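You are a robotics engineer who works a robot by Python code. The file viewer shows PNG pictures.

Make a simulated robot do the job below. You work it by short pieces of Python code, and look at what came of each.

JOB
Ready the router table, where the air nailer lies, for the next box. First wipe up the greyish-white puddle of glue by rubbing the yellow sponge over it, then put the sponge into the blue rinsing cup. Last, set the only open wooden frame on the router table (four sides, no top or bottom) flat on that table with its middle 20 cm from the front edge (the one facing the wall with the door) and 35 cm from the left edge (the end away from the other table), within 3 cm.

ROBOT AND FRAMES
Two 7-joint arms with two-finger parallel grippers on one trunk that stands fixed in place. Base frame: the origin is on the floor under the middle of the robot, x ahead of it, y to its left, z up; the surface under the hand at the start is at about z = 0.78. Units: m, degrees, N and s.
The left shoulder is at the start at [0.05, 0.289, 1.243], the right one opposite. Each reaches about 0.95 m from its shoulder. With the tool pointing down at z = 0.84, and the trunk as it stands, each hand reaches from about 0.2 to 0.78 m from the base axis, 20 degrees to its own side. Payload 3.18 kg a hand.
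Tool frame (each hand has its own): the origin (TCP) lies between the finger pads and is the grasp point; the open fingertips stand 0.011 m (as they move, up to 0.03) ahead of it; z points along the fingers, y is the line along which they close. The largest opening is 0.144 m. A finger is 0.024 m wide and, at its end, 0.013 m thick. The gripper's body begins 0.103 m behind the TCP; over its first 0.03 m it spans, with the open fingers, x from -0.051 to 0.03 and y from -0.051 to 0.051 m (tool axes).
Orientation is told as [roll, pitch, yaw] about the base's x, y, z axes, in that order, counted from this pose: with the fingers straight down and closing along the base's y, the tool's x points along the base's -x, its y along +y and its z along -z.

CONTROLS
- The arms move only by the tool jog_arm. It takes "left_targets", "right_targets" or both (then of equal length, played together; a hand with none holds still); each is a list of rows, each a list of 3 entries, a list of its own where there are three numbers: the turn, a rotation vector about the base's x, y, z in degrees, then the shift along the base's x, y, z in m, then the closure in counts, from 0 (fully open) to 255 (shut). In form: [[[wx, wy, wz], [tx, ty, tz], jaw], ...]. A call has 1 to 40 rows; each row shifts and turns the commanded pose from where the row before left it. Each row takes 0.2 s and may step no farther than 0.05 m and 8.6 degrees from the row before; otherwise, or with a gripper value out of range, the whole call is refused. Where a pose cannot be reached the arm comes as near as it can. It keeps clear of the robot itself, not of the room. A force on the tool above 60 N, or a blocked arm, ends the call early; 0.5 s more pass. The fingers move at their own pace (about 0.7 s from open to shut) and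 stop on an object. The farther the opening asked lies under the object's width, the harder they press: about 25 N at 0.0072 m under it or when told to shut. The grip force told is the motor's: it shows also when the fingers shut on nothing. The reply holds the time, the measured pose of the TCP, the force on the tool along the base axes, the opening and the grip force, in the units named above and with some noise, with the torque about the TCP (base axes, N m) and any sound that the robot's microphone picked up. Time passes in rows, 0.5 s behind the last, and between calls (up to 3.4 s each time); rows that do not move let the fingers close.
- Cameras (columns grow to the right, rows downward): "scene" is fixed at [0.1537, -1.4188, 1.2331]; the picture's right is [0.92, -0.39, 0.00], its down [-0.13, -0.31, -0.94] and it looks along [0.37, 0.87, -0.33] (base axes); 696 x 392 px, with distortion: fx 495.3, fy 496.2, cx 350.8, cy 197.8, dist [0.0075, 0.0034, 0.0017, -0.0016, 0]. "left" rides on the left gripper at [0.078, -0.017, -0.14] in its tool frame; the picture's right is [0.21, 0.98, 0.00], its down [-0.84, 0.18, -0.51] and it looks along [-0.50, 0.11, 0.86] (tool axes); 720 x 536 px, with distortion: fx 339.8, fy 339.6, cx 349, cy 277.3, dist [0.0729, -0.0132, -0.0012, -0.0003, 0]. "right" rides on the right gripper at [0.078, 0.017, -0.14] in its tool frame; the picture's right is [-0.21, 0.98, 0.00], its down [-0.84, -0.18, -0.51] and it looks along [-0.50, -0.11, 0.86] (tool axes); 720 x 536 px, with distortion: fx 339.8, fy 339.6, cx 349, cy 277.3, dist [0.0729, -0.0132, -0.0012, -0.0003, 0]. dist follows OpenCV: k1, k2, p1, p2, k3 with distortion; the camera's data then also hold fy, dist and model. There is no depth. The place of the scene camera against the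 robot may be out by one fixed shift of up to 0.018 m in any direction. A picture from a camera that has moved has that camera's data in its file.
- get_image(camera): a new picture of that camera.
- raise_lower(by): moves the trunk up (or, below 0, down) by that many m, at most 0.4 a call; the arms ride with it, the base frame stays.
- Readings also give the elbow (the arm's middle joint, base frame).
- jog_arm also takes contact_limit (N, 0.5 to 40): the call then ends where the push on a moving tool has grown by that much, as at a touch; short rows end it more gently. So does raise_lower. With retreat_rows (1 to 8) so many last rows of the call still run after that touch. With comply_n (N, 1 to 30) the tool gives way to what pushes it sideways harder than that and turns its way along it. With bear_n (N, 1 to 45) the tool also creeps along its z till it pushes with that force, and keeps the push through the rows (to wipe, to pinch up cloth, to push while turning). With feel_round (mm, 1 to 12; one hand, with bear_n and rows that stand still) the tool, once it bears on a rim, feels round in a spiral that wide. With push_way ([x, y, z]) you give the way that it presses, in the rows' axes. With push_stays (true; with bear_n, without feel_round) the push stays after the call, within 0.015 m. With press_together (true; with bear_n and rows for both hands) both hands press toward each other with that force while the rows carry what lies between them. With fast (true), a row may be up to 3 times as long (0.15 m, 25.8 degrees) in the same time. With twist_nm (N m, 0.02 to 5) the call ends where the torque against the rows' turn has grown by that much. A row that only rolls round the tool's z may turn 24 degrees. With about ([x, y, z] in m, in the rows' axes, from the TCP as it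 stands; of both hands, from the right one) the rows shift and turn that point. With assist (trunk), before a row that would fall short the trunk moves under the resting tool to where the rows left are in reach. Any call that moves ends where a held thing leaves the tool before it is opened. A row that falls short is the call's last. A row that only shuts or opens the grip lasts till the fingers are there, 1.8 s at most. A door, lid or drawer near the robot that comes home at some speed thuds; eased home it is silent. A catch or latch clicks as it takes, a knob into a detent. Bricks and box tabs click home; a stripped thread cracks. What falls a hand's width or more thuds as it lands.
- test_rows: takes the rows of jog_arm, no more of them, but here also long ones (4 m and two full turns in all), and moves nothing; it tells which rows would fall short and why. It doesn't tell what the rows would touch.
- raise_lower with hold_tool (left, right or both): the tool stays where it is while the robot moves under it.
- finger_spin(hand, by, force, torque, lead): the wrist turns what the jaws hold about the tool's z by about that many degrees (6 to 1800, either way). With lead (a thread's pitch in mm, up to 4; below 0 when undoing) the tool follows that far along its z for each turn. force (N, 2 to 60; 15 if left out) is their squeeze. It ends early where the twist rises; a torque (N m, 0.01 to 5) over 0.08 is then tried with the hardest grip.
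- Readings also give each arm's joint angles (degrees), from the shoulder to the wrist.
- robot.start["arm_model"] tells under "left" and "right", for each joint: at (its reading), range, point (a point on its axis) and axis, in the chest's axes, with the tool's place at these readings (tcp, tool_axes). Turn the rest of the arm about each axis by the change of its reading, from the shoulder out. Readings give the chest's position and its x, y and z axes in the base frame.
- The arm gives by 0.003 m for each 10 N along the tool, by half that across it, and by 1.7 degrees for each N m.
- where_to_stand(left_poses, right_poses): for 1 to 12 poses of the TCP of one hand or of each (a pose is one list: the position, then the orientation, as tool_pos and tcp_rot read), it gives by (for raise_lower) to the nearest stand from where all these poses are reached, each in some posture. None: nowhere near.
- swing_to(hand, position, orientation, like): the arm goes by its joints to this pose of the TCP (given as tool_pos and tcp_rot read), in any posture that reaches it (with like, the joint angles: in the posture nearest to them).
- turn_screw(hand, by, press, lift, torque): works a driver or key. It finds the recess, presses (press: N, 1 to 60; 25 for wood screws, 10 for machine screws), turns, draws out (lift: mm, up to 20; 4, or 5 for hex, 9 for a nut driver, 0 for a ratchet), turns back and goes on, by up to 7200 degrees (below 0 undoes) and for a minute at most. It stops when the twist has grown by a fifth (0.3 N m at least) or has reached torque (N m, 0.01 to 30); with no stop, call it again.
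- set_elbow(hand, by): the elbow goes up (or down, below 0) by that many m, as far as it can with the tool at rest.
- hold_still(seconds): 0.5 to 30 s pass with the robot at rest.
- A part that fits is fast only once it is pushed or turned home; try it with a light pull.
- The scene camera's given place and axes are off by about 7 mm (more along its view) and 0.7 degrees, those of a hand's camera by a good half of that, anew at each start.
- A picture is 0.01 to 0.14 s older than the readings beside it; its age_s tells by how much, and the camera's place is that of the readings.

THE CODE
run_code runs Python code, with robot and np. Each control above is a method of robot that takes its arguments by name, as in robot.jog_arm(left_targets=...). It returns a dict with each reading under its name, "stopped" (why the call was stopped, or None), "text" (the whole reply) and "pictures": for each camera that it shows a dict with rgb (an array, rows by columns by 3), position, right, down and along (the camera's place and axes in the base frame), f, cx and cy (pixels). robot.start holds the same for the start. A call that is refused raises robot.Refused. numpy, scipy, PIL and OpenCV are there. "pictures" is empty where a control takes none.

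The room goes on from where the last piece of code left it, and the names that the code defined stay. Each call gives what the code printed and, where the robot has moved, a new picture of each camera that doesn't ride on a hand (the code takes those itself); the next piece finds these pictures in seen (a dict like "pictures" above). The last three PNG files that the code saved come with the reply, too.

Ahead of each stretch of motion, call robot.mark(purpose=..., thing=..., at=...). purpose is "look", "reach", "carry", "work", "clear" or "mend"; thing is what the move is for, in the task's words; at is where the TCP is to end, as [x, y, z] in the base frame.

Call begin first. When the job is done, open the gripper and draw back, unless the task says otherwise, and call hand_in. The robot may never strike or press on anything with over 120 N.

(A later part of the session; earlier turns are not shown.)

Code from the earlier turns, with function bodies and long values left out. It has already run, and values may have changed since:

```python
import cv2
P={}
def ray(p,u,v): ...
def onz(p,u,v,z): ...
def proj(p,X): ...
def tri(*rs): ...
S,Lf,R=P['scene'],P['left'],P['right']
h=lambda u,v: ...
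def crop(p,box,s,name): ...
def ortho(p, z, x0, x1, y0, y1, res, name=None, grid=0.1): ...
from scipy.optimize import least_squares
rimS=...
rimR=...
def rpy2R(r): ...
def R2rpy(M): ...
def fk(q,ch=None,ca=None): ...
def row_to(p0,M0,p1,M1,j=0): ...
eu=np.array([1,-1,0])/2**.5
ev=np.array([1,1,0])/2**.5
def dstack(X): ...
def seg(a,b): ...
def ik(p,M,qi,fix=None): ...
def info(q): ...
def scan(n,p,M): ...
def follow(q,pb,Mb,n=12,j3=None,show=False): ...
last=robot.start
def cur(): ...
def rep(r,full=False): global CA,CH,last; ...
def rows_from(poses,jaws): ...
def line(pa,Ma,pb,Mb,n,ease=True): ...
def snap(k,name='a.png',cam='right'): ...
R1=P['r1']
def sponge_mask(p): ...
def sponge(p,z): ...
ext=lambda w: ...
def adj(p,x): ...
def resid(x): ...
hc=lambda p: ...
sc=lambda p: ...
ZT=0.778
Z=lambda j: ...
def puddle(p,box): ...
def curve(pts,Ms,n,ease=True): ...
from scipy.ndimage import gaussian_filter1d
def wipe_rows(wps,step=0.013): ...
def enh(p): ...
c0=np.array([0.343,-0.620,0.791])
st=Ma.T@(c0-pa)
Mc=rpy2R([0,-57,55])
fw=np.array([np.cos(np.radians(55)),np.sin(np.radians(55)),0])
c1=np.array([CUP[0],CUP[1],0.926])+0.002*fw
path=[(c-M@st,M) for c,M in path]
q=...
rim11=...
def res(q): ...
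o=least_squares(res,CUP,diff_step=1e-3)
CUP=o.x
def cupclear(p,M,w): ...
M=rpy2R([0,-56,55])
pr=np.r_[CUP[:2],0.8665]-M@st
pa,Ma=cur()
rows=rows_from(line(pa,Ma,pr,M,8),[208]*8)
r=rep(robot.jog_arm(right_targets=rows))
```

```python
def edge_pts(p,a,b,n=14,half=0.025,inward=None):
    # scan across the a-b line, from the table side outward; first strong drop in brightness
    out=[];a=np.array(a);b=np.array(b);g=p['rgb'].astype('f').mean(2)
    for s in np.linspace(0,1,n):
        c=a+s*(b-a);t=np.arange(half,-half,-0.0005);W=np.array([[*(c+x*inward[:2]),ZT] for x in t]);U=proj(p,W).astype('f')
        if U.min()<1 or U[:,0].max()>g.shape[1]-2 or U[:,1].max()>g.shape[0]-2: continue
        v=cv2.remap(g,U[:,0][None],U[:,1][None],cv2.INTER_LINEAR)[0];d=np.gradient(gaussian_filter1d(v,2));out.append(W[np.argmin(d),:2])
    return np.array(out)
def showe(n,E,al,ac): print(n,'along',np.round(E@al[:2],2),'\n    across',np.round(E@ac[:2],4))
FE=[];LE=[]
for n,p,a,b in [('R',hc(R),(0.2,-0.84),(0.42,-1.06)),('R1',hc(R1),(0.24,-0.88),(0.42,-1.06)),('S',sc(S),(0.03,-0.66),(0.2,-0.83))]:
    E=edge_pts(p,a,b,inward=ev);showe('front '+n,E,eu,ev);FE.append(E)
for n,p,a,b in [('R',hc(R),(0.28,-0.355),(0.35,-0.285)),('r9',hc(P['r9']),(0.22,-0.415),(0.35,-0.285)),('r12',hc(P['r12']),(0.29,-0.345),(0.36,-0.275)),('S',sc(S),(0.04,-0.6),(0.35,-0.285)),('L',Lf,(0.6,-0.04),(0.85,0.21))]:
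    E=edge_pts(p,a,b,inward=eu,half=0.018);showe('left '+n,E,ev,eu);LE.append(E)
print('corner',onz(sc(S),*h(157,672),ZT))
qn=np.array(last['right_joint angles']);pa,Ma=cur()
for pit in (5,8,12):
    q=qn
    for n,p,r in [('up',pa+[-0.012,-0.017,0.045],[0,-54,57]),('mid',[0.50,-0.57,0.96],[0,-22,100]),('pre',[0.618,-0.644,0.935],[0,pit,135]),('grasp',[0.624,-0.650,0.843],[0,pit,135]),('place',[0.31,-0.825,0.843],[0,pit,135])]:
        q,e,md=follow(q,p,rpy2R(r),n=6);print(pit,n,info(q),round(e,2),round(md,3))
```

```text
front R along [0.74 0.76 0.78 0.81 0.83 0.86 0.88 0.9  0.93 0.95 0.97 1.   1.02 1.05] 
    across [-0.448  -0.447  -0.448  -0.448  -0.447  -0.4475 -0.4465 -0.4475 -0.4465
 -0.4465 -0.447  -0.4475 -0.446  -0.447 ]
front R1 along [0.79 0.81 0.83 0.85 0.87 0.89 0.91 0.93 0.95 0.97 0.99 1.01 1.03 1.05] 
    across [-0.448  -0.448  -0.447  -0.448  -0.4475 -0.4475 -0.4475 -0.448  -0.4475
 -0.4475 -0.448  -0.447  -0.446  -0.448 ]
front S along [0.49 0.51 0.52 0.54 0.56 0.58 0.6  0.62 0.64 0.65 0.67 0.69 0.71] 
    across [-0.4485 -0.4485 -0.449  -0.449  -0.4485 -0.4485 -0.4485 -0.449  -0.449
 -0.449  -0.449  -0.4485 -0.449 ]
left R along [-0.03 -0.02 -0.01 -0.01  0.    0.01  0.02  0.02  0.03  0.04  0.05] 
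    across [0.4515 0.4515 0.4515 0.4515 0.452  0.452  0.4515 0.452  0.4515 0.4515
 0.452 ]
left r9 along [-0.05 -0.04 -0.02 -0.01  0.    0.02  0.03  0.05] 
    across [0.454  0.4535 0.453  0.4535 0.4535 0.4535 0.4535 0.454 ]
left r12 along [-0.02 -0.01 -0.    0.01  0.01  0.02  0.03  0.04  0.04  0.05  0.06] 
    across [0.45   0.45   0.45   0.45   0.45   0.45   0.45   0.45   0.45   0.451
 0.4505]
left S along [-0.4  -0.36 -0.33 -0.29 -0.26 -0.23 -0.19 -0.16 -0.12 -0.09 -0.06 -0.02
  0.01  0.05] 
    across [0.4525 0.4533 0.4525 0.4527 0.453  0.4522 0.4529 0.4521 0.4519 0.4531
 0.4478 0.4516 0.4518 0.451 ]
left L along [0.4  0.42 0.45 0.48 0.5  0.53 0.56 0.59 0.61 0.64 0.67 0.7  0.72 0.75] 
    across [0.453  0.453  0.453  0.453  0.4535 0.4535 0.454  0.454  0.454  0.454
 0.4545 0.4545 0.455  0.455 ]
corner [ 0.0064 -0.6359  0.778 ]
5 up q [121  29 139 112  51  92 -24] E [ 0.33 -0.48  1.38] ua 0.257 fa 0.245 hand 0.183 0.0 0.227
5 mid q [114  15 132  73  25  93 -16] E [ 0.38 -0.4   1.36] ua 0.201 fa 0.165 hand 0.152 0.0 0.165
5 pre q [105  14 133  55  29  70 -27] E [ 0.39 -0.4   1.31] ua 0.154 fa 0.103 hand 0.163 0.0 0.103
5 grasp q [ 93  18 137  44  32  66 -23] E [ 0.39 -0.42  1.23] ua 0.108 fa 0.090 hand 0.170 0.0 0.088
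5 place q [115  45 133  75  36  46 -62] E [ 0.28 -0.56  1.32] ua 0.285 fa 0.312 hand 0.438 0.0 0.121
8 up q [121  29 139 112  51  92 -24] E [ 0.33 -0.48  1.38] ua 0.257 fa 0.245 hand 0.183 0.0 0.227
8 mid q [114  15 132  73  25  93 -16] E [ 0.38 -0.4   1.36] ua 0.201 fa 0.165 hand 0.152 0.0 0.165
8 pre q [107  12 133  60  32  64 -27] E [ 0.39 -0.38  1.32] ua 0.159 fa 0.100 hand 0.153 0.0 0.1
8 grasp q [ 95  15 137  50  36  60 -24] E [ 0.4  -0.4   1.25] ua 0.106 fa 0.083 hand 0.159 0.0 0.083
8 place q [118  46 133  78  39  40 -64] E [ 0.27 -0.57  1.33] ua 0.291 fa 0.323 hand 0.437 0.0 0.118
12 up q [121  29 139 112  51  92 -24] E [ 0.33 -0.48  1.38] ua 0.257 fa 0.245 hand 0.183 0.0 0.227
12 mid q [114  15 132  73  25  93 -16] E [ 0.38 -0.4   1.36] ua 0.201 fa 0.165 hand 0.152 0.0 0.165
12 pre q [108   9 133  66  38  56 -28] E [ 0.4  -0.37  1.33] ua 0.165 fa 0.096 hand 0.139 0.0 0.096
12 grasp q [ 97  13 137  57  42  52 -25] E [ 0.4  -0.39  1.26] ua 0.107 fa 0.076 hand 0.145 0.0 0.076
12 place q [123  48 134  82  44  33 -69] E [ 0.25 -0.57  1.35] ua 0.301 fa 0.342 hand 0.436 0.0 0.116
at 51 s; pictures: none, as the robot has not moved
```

```python
U0,V0=0.452,-0.448;GOAL=(U0+0.35)*eu+(V0+0.20)*ev;print(GOAL)
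pa,Ma=cur();p1=pa+[-0.008,-0.018,0.045];M1=rpy2R([0,-54,57])
path=curve([pa,pa+[-0.004,-0.006,0.022],p1],[Ma,Ma,M1],4);print([round(cupclear(p,M,.049),4) for p,M in path])
robot.mark(purpose='clear',thing='blue rinsing cup',at=p1.tolist())
rep(robot.jog_arm(right_targets=rows_from(path,[168]*4)))
Mf=rpy2R([0,5,134.8]);pre=np.array([0.619,-0.645,0.935])
pa,Ma=cur()
path=curve([pa,[0.495,-0.575,0.96],pre],[Ma,rpy2R([0,-24,97]),Mf],18)
rows=rows_from(path,[168]*18);print(max(np.linalg.norm(r[0]) for r in rows),robot.test_rows(right_targets=rows)['text'])
robot.mark(purpose='reach',thing='open wooden frame',at=[0.624,-0.650,0.843])
rep(robot.jog_arm(right_targets=rows));snap('r13');
```

```text
[ 0.3917 -0.7425  0.    ]
[np.float64(0.0044), np.float64(0.0073), np.float64(0.0118), np.float64(0.0228), np.float64(0.029)]
time_s: 51.7
right_tool_pos: [0.4089, -0.4519, 0.9277]
right_tcp_rot: [-0.7, -53.9, 57.1]
right_ft_force: [0.2, 0.5, -0.7]
right_wrist_torque: [-0.01, -0.02, 0.01]
right_gripper_width: 0.049
right_grip_force: 0.2
right_joint angles: [121.1, 28.5, 139.4, 111.7, 52.5, 91.4, -24.1]
right_elbow: [0.3287, -0.4786, 1.3815]
right joints allow a turn about the tool's z of: [240.0, -200.0]
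chest position: [0.0307, 0.0006, 1.2413]
stopped None | q [121  28 139 112  52  91 -24] E [ 0.33 -0.48  1.38] ua 0.255 fa 0.241 hand 0.180
7.49346329499067 every row is in reach
time_s: 55.9
right_tool_pos: [0.62, -0.6436, 0.9349]
right_tcp_rot: [0.5, 5.1, 134.8]
right_ft_force: [-0.4, 0.4, 0.3]
right_wrist_torque: [0.0, 0.0, -0.01]
right_gripper_width: 0.049
right_grip_force: 0.0
right_joint angles: [101.5, 11.0, 125.6, 53.7, 36.3, 74.4, -30.4]
right_elbow: [0.3997, -0.3839, 1.2909]
right joints allow a turn about the tool's z of: [220.0, -150.0]
chest position: [0.0307, 0.0009, 1.241]
stopped None | q [102  11 126  54  36  74 -30] E [ 0.4  -0.38  1.29] ua 0.132 fa 0.093 hand 0.162
at 56 s; pictures: scene, a.png
```

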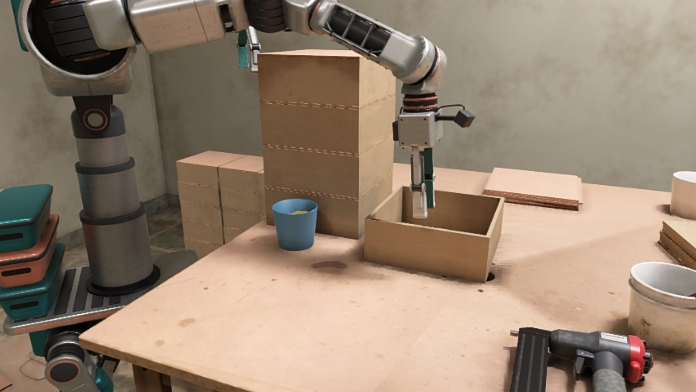

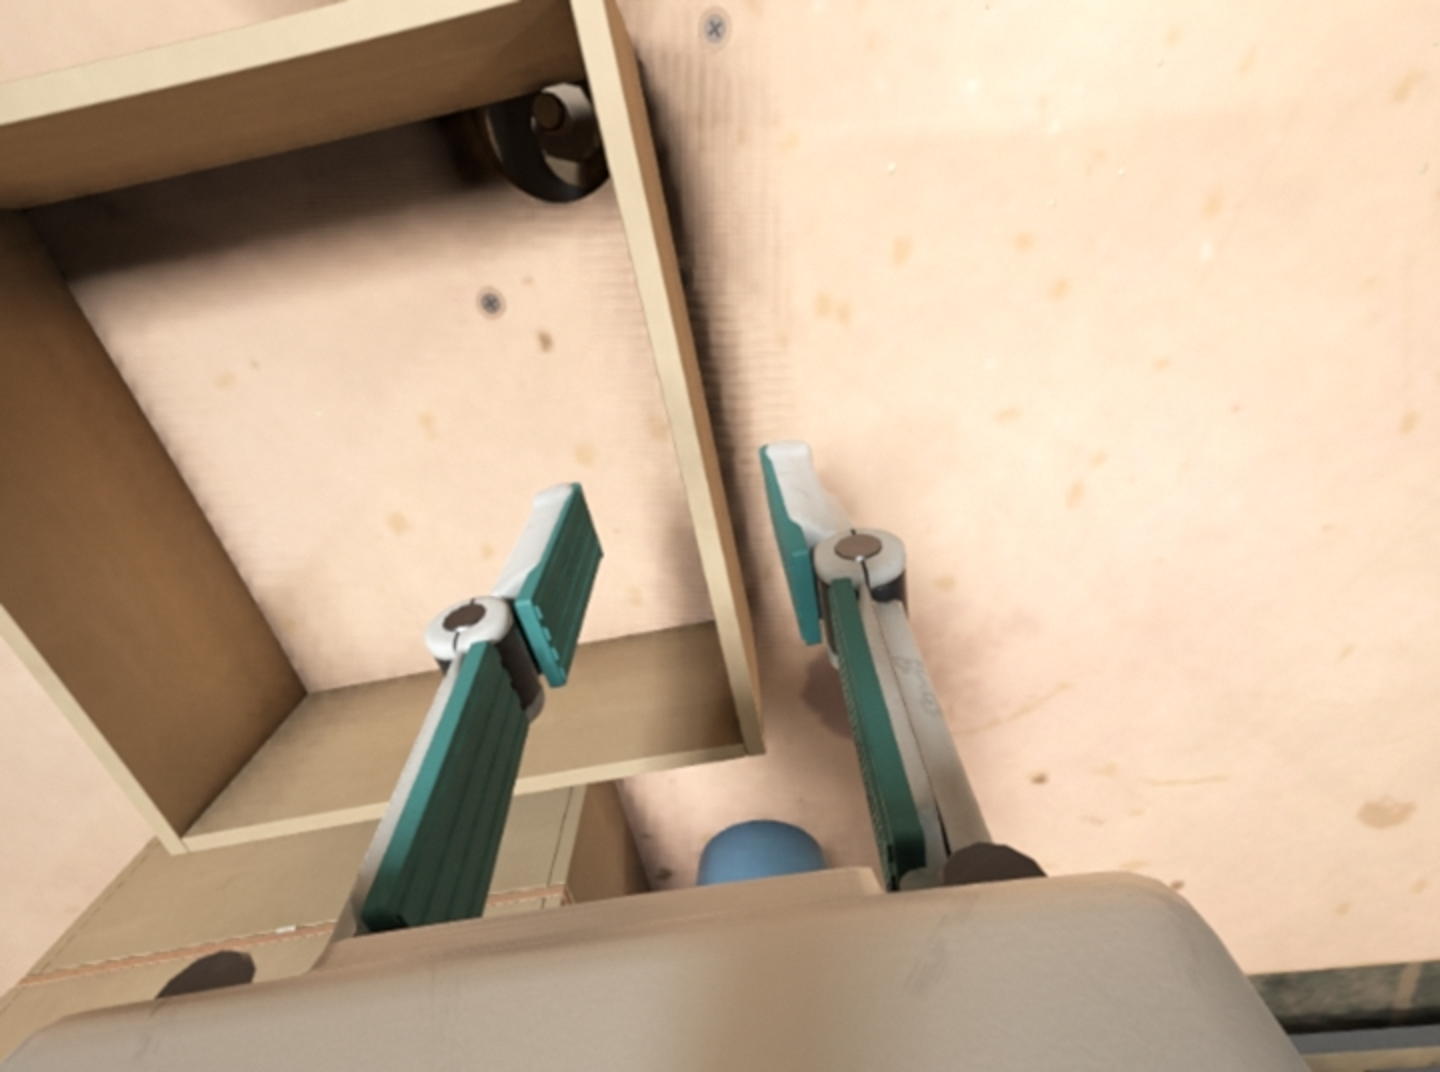

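```python
C=hc(P['r13']);ZF=0.8725
for n,uv in [('f1',(764,752)),('f4',(171,855)),('outer',(604,2)),('inner',(571,2)),('inner2',(746,743))]:
    X=onz(C,*h(*uv),ZF);print(n,X,X@eu,X@ev)
H=np.array([onz(C,*h(*uv),ZT)[:2] for uv in [(479,112),(490,155),(520,190),(560,203),(605,182)]]+[onz(sc(S),240+u/5-.4,180+v/5-.4,ZT)[:2] for u,v in [(1252,460),(1275,483),(1240,505)]])
o=least_squares(lambda q:np.linalg.norm(H-q[:2],axis=1)-q[2],[0.72,-0.72,0.025]);print(o.x)
for z in (0.76,0.778,0.79,0.80,0.81,0.82): print(z,onz(C,*h(548,110),z))
qn=np.array(last['right_joint angles'])
for pit in (0,1.5,3,5):
    for j3 in (None,115):
        q,e,md=follow(qn,[0.625,-0.650,0.845],rpy2R([0,pit,135]),n=4,j3=j3);print(pit,j3,info(q),round(e,2),round(md,3))
    print(robot.test_rows(right_targets=[row_to(*cur(),[0.625,-0.650,0.845],rpy2R([0,pit,135]),168)])['text'])
```

```text
f1 [ 0.5313 -0.5636  0.8725] 0.7741950025384721 -0.022889790174284334
f4 [ 0.7075 -0.3856  0.8725] 0.7729397889074445 0.22761525774116634
outer [ 0.6988 -0.7324  0.8725] 1.0120188068166436 -0.023806629338753854
inner [ 0.7053 -0.7281  0.8725] 1.0135862218460667 -0.016085522134448013
inner2 [ 0.5397 -0.5634  0.8725] 0.7800246607304233 -0.016739988239420595
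[ 0.7196 -0.7068  0.0289]
0.76 [ 0.7258 -0.7056  0.76  ]
0.778 [ 0.7217 -0.7057  0.778 ]
0.79 [ 0.7191 -0.7058  0.79  ]
0.8 [ 0.7168 -0.7058  0.8   ]
0.81 [ 0.7146 -0.7059  0.81  ]
0.82 [ 0.7123 -0.706   0.82  ]
0 None q [ 86  21 128  28  35  83 -24] E [ 0.38 -0.44  1.2 ] ua 0.118 fa 0.103 hand 0.189 0.0 0.086
0 115 q [ 83  19 115  28  48  87 -27] E [ 0.38 -0.44  1.18] ua 0.111 fa 0.100 hand 0.189 0.0 0.081
every row is in reach
1.5 None q [ 88  19 128  34  37  79 -25] E [ 0.39 -0.43  1.21] ua 0.107 fa 0.096 hand 0.184 0.0 0.084
1.5 115 q [ 84  17 115  34  50  84 -29] E [ 0.39 -0.42  1.19] ua 0.096 fa 0.092 hand 0.184 0.0 0.079
every row is in reach
3 None q [ 89  17 128  38  38  75 -25] E [ 0.39 -0.42  1.21] ua 0.100 fa 0.091 hand 0.178 0.0 0.083
3 115 q [ 85  15 115  38  52  81 -30] E [ 0.39 -0.41  1.2 ] ua 0.085 fa 0.083 hand 0.178 0.0 0.077
every row is in reach
5 None q [ 91  15 129  43  41  70 -26] E [ 0.4  -0.41  1.22] ua 0.094 fa 0.084 hand 0.170 0.0 0.081
5 115 q [ 86  12 115  43  54  77 -31] E [ 0.4  -0.39  1.2 ] ua 0.073 fa 0.072 hand 0.170 0.0 0.072
every row is in reach
at 56 s; pictures: scene
```

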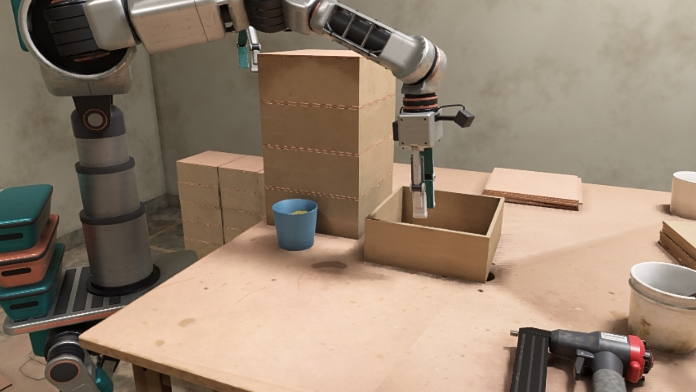

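```python
Mf=rpy2R([0,0.8,134.9]);pg=0.8995*eu-0.0198*ev+[0,0,0.843]
pa,Ma=cur();path=curve([pa,pg+[0,0,0.055],pg],[Ma,Mf,Mf],9)
robot.mark(purpose='reach',thing='open wooden frame',at=pg.tolist())
rows=rows_from(path,np.linspace(168,195,10)[1:]);print(robot.test_rows(right_targets=rows)['text'])
r=rep(robot.jog_arm(right_targets=rows));print(pg,cur()[0]@eu,cur()[0]@ev)
if r['stopped'] is None and np.linalg.norm(cur()[0]-pg)<0.005:
    rep(robot.jog_arm(right_targets=[Z(225),Z(255),Z(255)]))
snap('r14');
```

```text
every row is in reach
time_s: 58.3
right_tool_pos: [0.6218, -0.6505, 0.8421]
right_tcp_rot: [-0.2, 0.8, 134.9]
right_ft_force: [0.0, 0.6, 0.7]
right_wrist_torque: [0.02, 0.04, -0.04]
right_gripper_width: 0.0352
right_grip_force: 0.0
right_joint angles: [86.7, 19.6, 127.8, 32.5, 37.0, 80.0, -25.0]
right_elbow: [0.3821, -0.4351, 1.2012]
right joints allow a turn about the tool's z of: [200.0, -150.0]
chest position: [0.0308, 0.0009, 1.241]
stopped None | q [ 87  20 128  32  37  80 -25] E [ 0.38 -0.43  1.2 ] ua 0.110 fa 0.099 hand 0.187
[ 0.622 -0.65   0.843] 0.8996519577036443 -0.02029396462005389
time_s: 59.4
right_tool_pos: [0.6217, -0.6507, 0.8418]
right_tcp_rot: [-0.2, 0.8, 134.9]
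right_ft_force: [-0.3, -0.7, -0.1]
right_mean force: [-0.21, -0.15, 0.02]
right_wrist_torque: [0.0, 0.03, 0.02]
right_gripper_width: 0.0078
right_grip_force: 24.6
right_joint angles: [86.7, 19.6, 127.8, 32.5, 37.0, 80.0, -25.0]
right_elbow: [0.3821, -0.4351, 1.2012]
right joints allow a turn about the tool's z of: [200.0, -150.0]
chest position: [0.0308, 0.0008, 1.241]
stopped None | q [ 87  20 128  32  37  80 -25] E [ 0.38 -0.43  1.2 ] ua 0.110 fa 0.100 hand 0.187
at 59 s; pictures: scene, a.png
```

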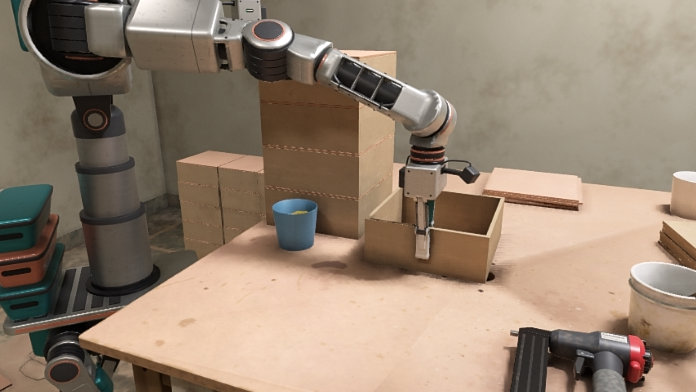

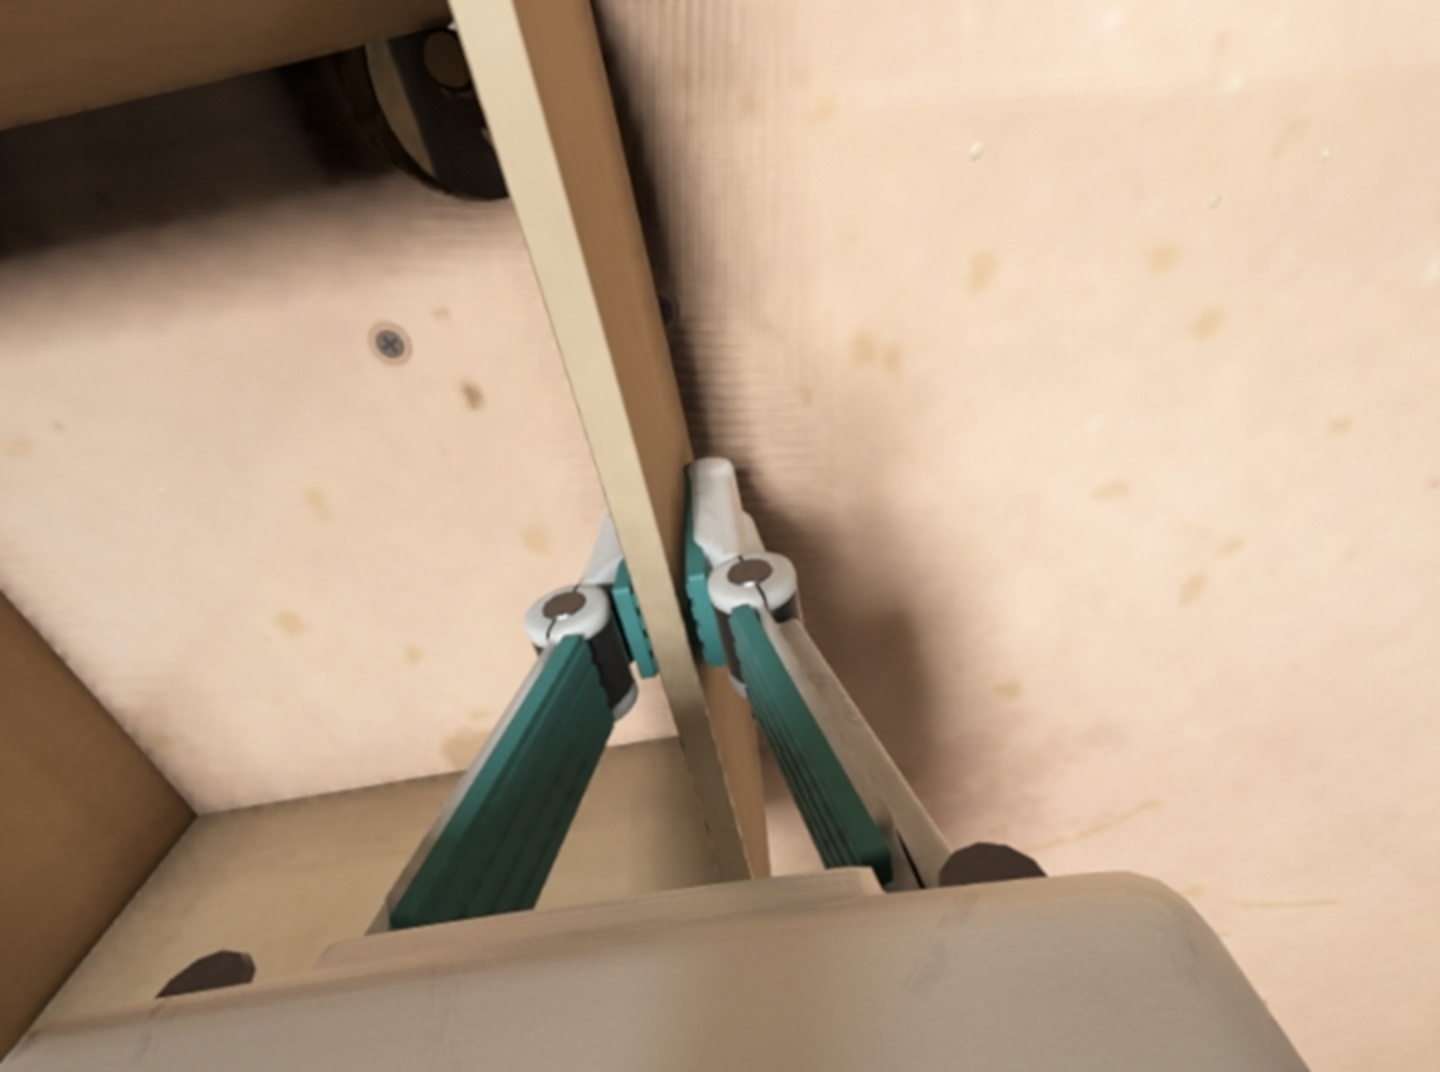

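```python
print('bit',tri(ray(hc(P['r13']),*h(548,110)),ray(hc(P['r14']),*h(447,58))))
PG,MG=cur();pend=PG-0.097*eu-0.3505*ev
robot.mark(purpose='carry',thing='open wooden frame',at=pend.tolist())
rep(robot.jog_arm(right_targets=rows_from(line(PG,MG,PG+[0,0,0.045]-0.012*ev,MG,6),[255]*6)));snap('r15');snap('s15',None,'scene');crop(P['s15'],(340,140,540,300),6,'b.png')
```

```text
bit (array([ 0.7194, -0.7062,  0.7907]), [np.float64(0.0007098367667720245), np.float64(0.0007098367667723178)])
time_s: 61.2
right_tool_pos: [0.613, -0.6597, 0.8875]
right_tcp_rot: [0.0, 0.6, 135.1]
right_ft_force: [0.6, 0.8, -5.3]
right_wrist_torque: [-0.45, 0.48, -0.03]
right_gripper_width: 0.0078
right_grip_force: 25.0
right_joint angles: [93.1, 17.7, 125.8, 40.3, 35.4, 81.6, -29.7]
right_elbow: [0.3897, -0.4232, 1.2394]
right joints allow a turn about the tool's z of: [210.0, -150.0]
chest position: [0.0314, 0.0004, 1.241]
stopped None | q [ 93  18 126  40  35  82 -30] E [ 0.39 -0.42  1.24] ua 0.114 fa 0.100 hand 0.193
at 61 s; pictures: scene, a.png, b.png
```

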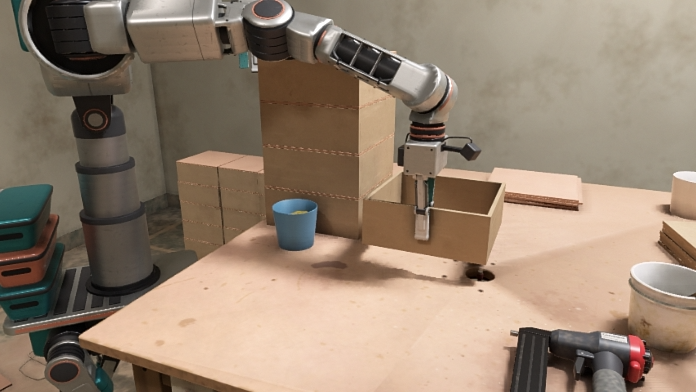

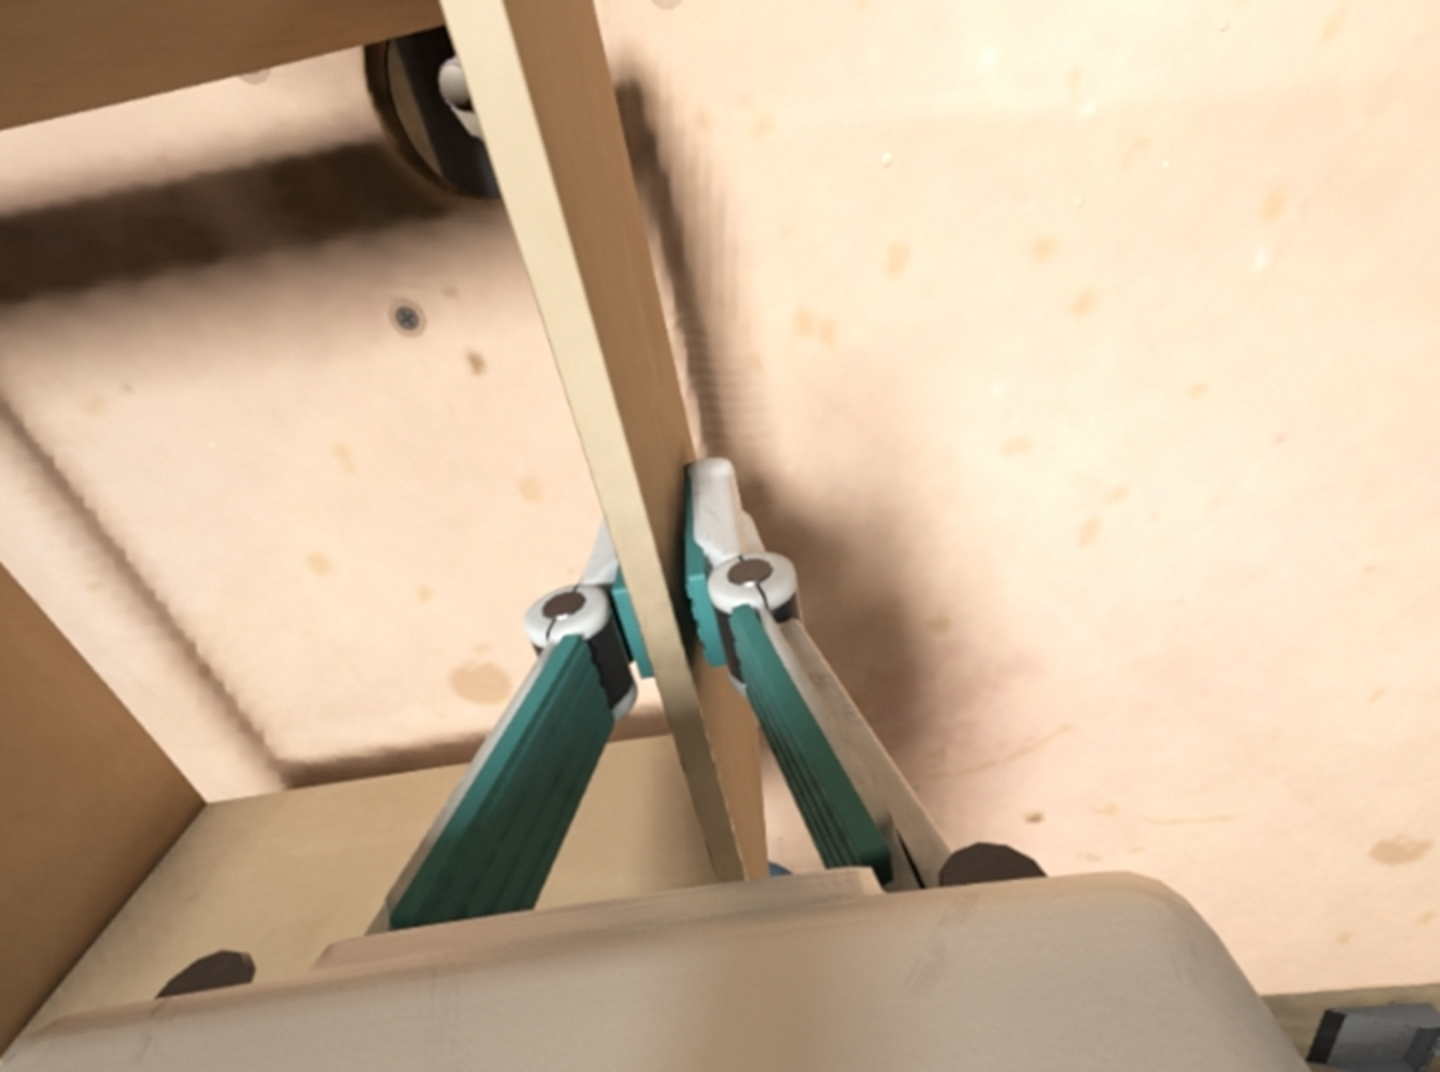

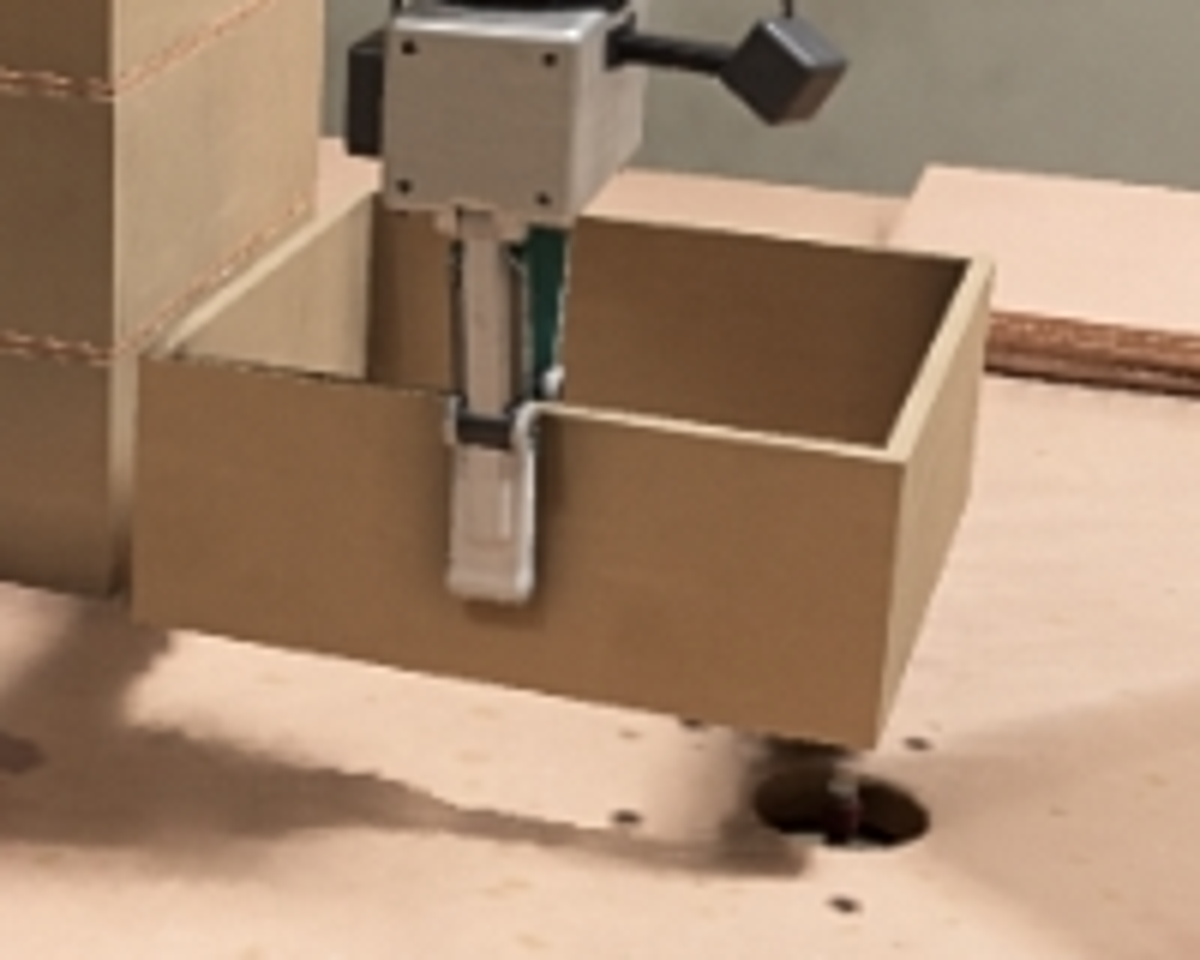

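```python
oo,d=ray(sc(P['s15']),505.1,183.1);xy=np.array([0.8821,-0.5656])-0.0125*ev[:2];zf=(oo+d*np.linalg.norm(xy-oo[:2])/np.linalg.norm(d[:2]))[2];print('far corner lift',zf-ZF)
assert zf-ZF>0.028
pa,Ma=cur();sag=max(0,0.0457-(zf-ZF))
W=lambda du,dv,dz:PG+du*eu+dv*ev+[0,0,dz]
path=curve([pa,W(-0.012,-0.16,0.048),W(-0.05,-0.27,0.045),W(-0.091,-0.342,0.03),W(-0.097,-0.3505,0.008+sag)],[Ma,MG,MG,MG,MG],18)
rows=rows_from(path,[255]*18);print(robot.test_rows(right_targets=rows)['text'])
r=rep(robot.jog_arm(right_targets=rows))
if r['stopped'] is None:
    pa,Ma=cur();dz=PG[2]-0.0005-pa[2]
    rep(robot.jog_arm(right_targets=[[[0,0,0],[0,0,float(dz/5)],255]]*5,contact_limit=8))
snap('r16');snap('s16',None,'scene');crop(P['s16'],(200,190,460,392),5,'b.png');print(pend)
```

```text
far corner lift 0.03843575976345215
every row is in reach
time_s: 65.4
right_tool_pos: [0.3055, -0.8283, 0.8573]
right_tcp_rot: [-0.1, 0.7, 134.7]
right_ft_force: [-1.6, -0.4, -7.1]
right_wrist_torque: [-0.44, 0.49, -0.01]
right_gripper_width: 0.0078
right_grip_force: 24.9
right_joint angles: [104.7, 40.2, 124.9, 70.0, 42.9, 63.4, -68.8]
right_elbow: [0.3073, -0.5416, 1.2889]
right joints allow a turn about the tool's z of: [260.0, -160.0]
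chest position: [0.0311, 0.0004, 1.241]
stopped None | q [105  40 125  70  43  63 -69] E [ 0.31 -0.54  1.29] ua 0.257 fa 0.263 hand 0.447
time_s: 66.8
right_tool_pos: [0.3057, -0.8303, 0.843]
right_tcp_rot: [-1.3, 1.1, 134.7]
right_ft_force: [-1.4, -1.8, -0.1]
right_wrist_torque: [-0.14, 0.22, 0.0]
right_gripper_width: 0.0078
right_grip_force: 25.0
right_joint angles: [103.3, 41.8, 126.9, 68.5, 43.6, 63.1, -69.3]
right_elbow: [0.3017, -0.5508, 1.2819]
right joints allow a turn about the tool's z of: [260.0, -140.0]
chest position: [0.0309, 0.0005, 1.241]
stopped None | q [103  42 127  68  44  63 -69] E [ 0.3  -0.55  1.28] ua 0.260 fa 0.267 hand 0.449
[ 0.3053 -0.83    0.8418]
at 67 s; pictures: scene, a.png, b.png
```

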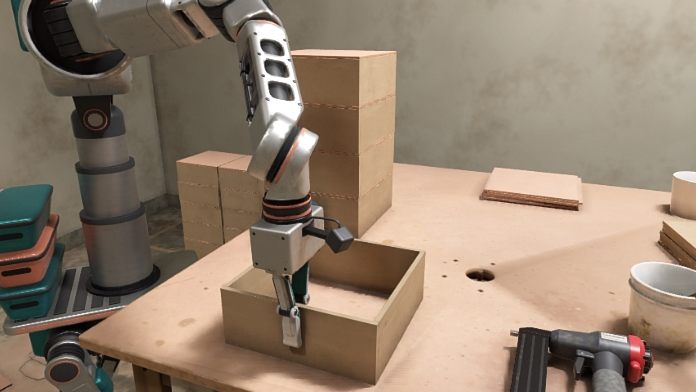

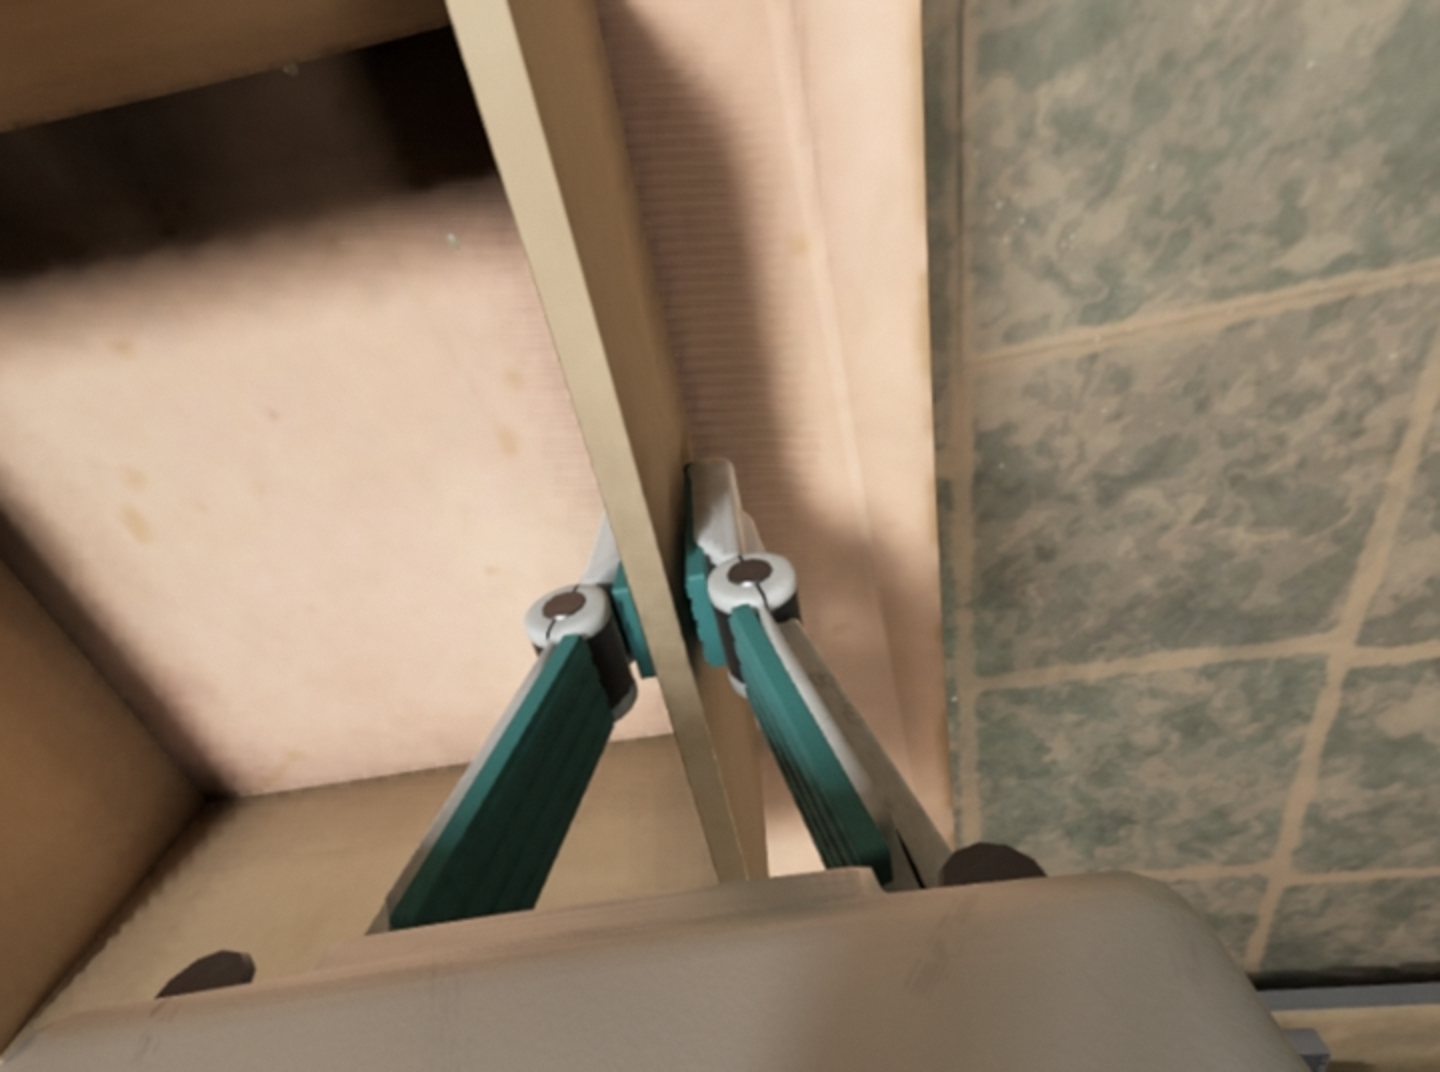

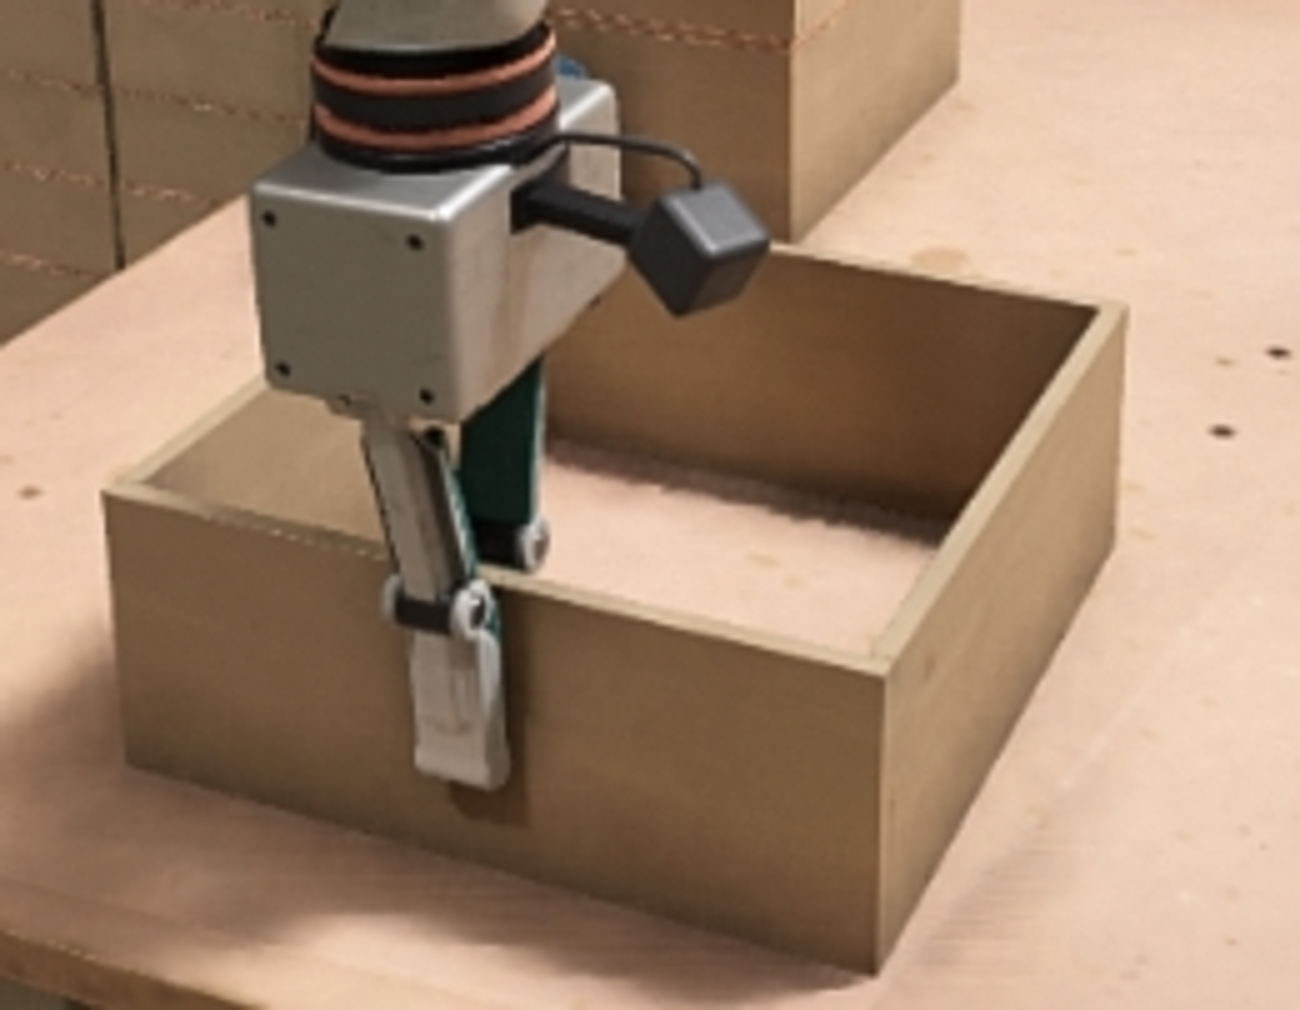

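```python
C=sc(P['s16']);K=[onz(C,200+u/5-.4,190+v/5-.4,z) for u,v,z in [(102,492,ZF),(887,678,ZF),(1130,305,ZF),(125,764,ZT),(877,977,ZT),(1115,548,ZT)]]
for X in K: print(round(X@eu-U0,4),round(X@ev-V0,4))
c=(K[0]+K[2])/2;print('middle',c@eu-U0,c@ev-V0)
assert np.linalg.norm((c-GOAL)[:2])<0.012
pa,Ma=cur();pe=pa+[0,0,0.22]
robot.mark(purpose='clear',thing='open wooden frame',at=pe.tolist())
rows=[Z(190),Z(170)]+rows_from(line(pa,Ma,pe,Ma,10),[170,170,160,140,100,60,20,0,0,0])
print(robot.test_rows(right_targets=rows)['text'])
rep(robot.jog_arm(right_targets=rows));snap('r17');snap('s17','b.png','scene');
```

```text
0.2277 0.0774
0.4781 0.0754
0.4786 0.3238
0.2276 0.0762
0.4771 0.0748
0.4786 0.3204
middle 0.3531619543614533 0.20061982096936054
every row is in reach
time_s: 71.0
right_tool_pos: [0.305, -0.8287, 1.0602]
right_tcp_rot: [-0.4, 0.9, 134.7]
right_ft_force: [-0.2, 0.1, 0.7]
right_wrist_torque: [-0.02, 0.01, -0.03]
right_gripper_width: 0.144
right_grip_force: 0.0
right_joint angles: [124.7, 31.2, 104.4, 73.4, 27.0, 83.5, -72.6]
right_elbow: [0.2972, -0.5036, 1.4012]
right joints allow a turn about the tool's z of: [290.0, -140.0]
chest position: [0.0309, 0.0006, 1.241]
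stopped None | q [125  31 104  73  27  84 -73] E [ 0.3 -0.5  1.4] ua 0.281 fa 0.313 hand 0.447
at 71 s; pictures: scene, a.png, b.png
```

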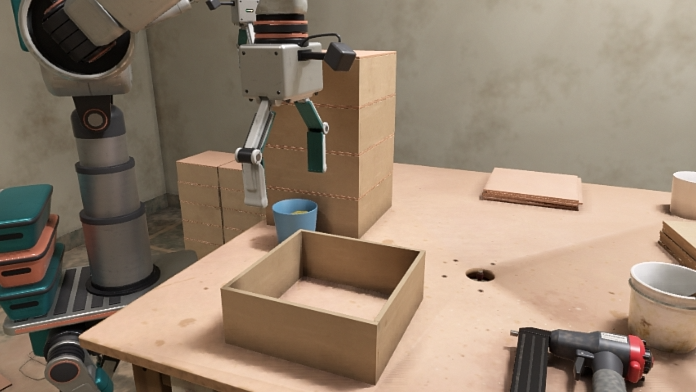

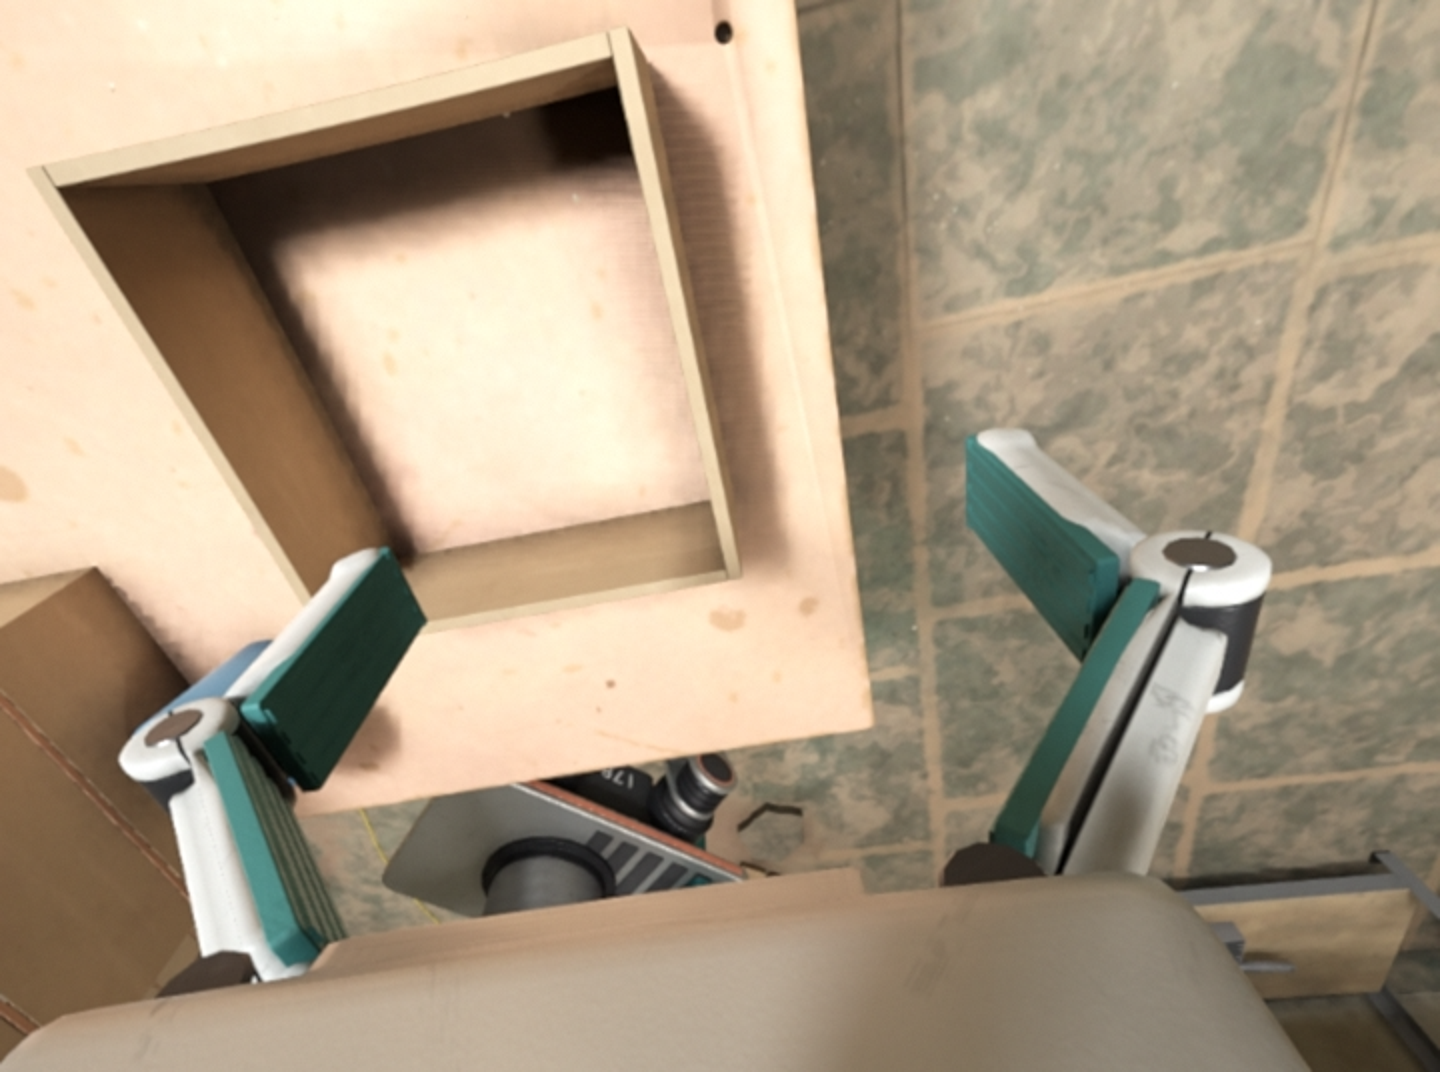

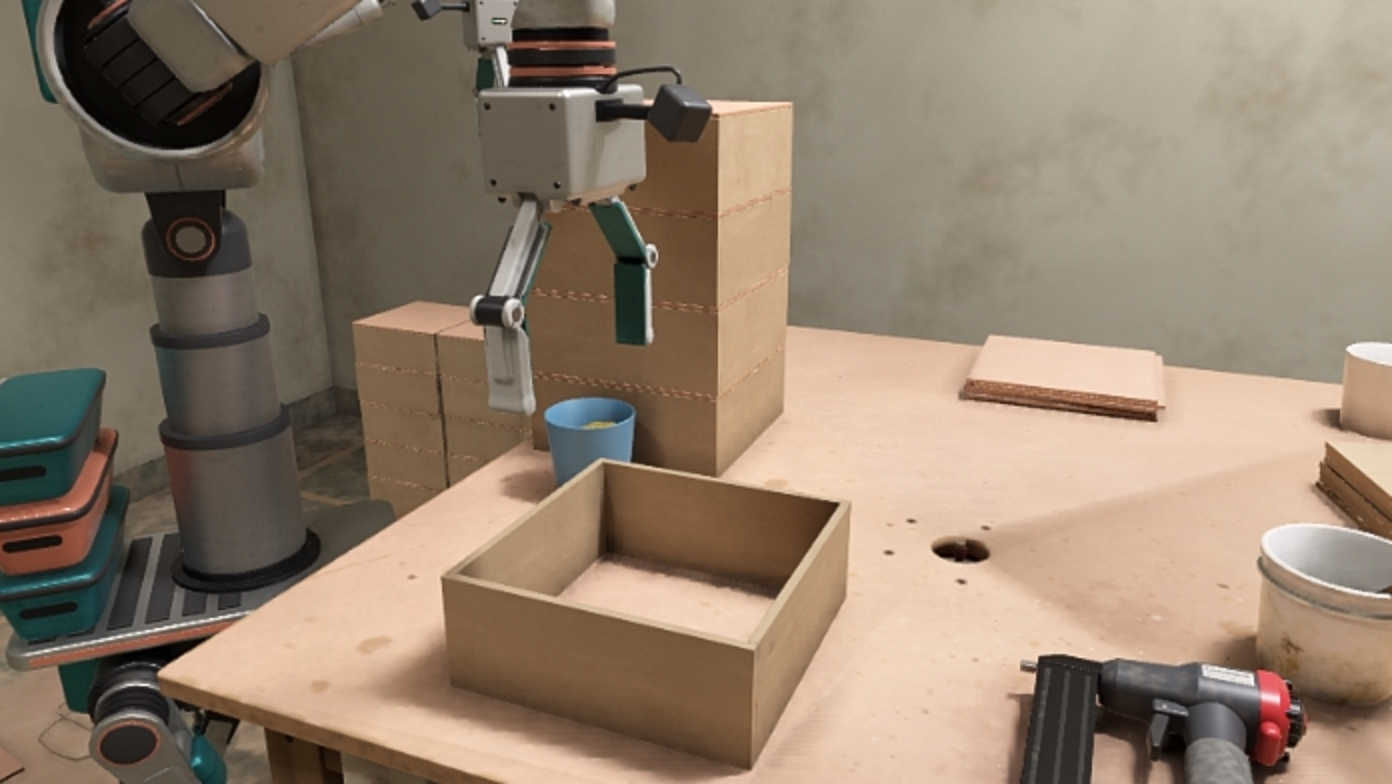

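```python
C=hc(P['r17']);k=onz(C,*h(874,727),ZT);a=onz(C,*h(26,168),ZF);b=onz(C,*h(741,577),ZF);c=(a+b)/2
print('table corner',k,'from left',(c-k)@eu,'from front',(c-k)@ev,'diagonal',np.linalg.norm(a-b))
```

```text
table corner [ 0.0025 -0.6366  0.778 ] from left 0.3515517090134654 from front 0.19949860735656072 diagonal 0.3522449626036429
at 71 s; pictures: none, as the robot has not moved
```

Request:
hand_in()

```text
Handed in.
```

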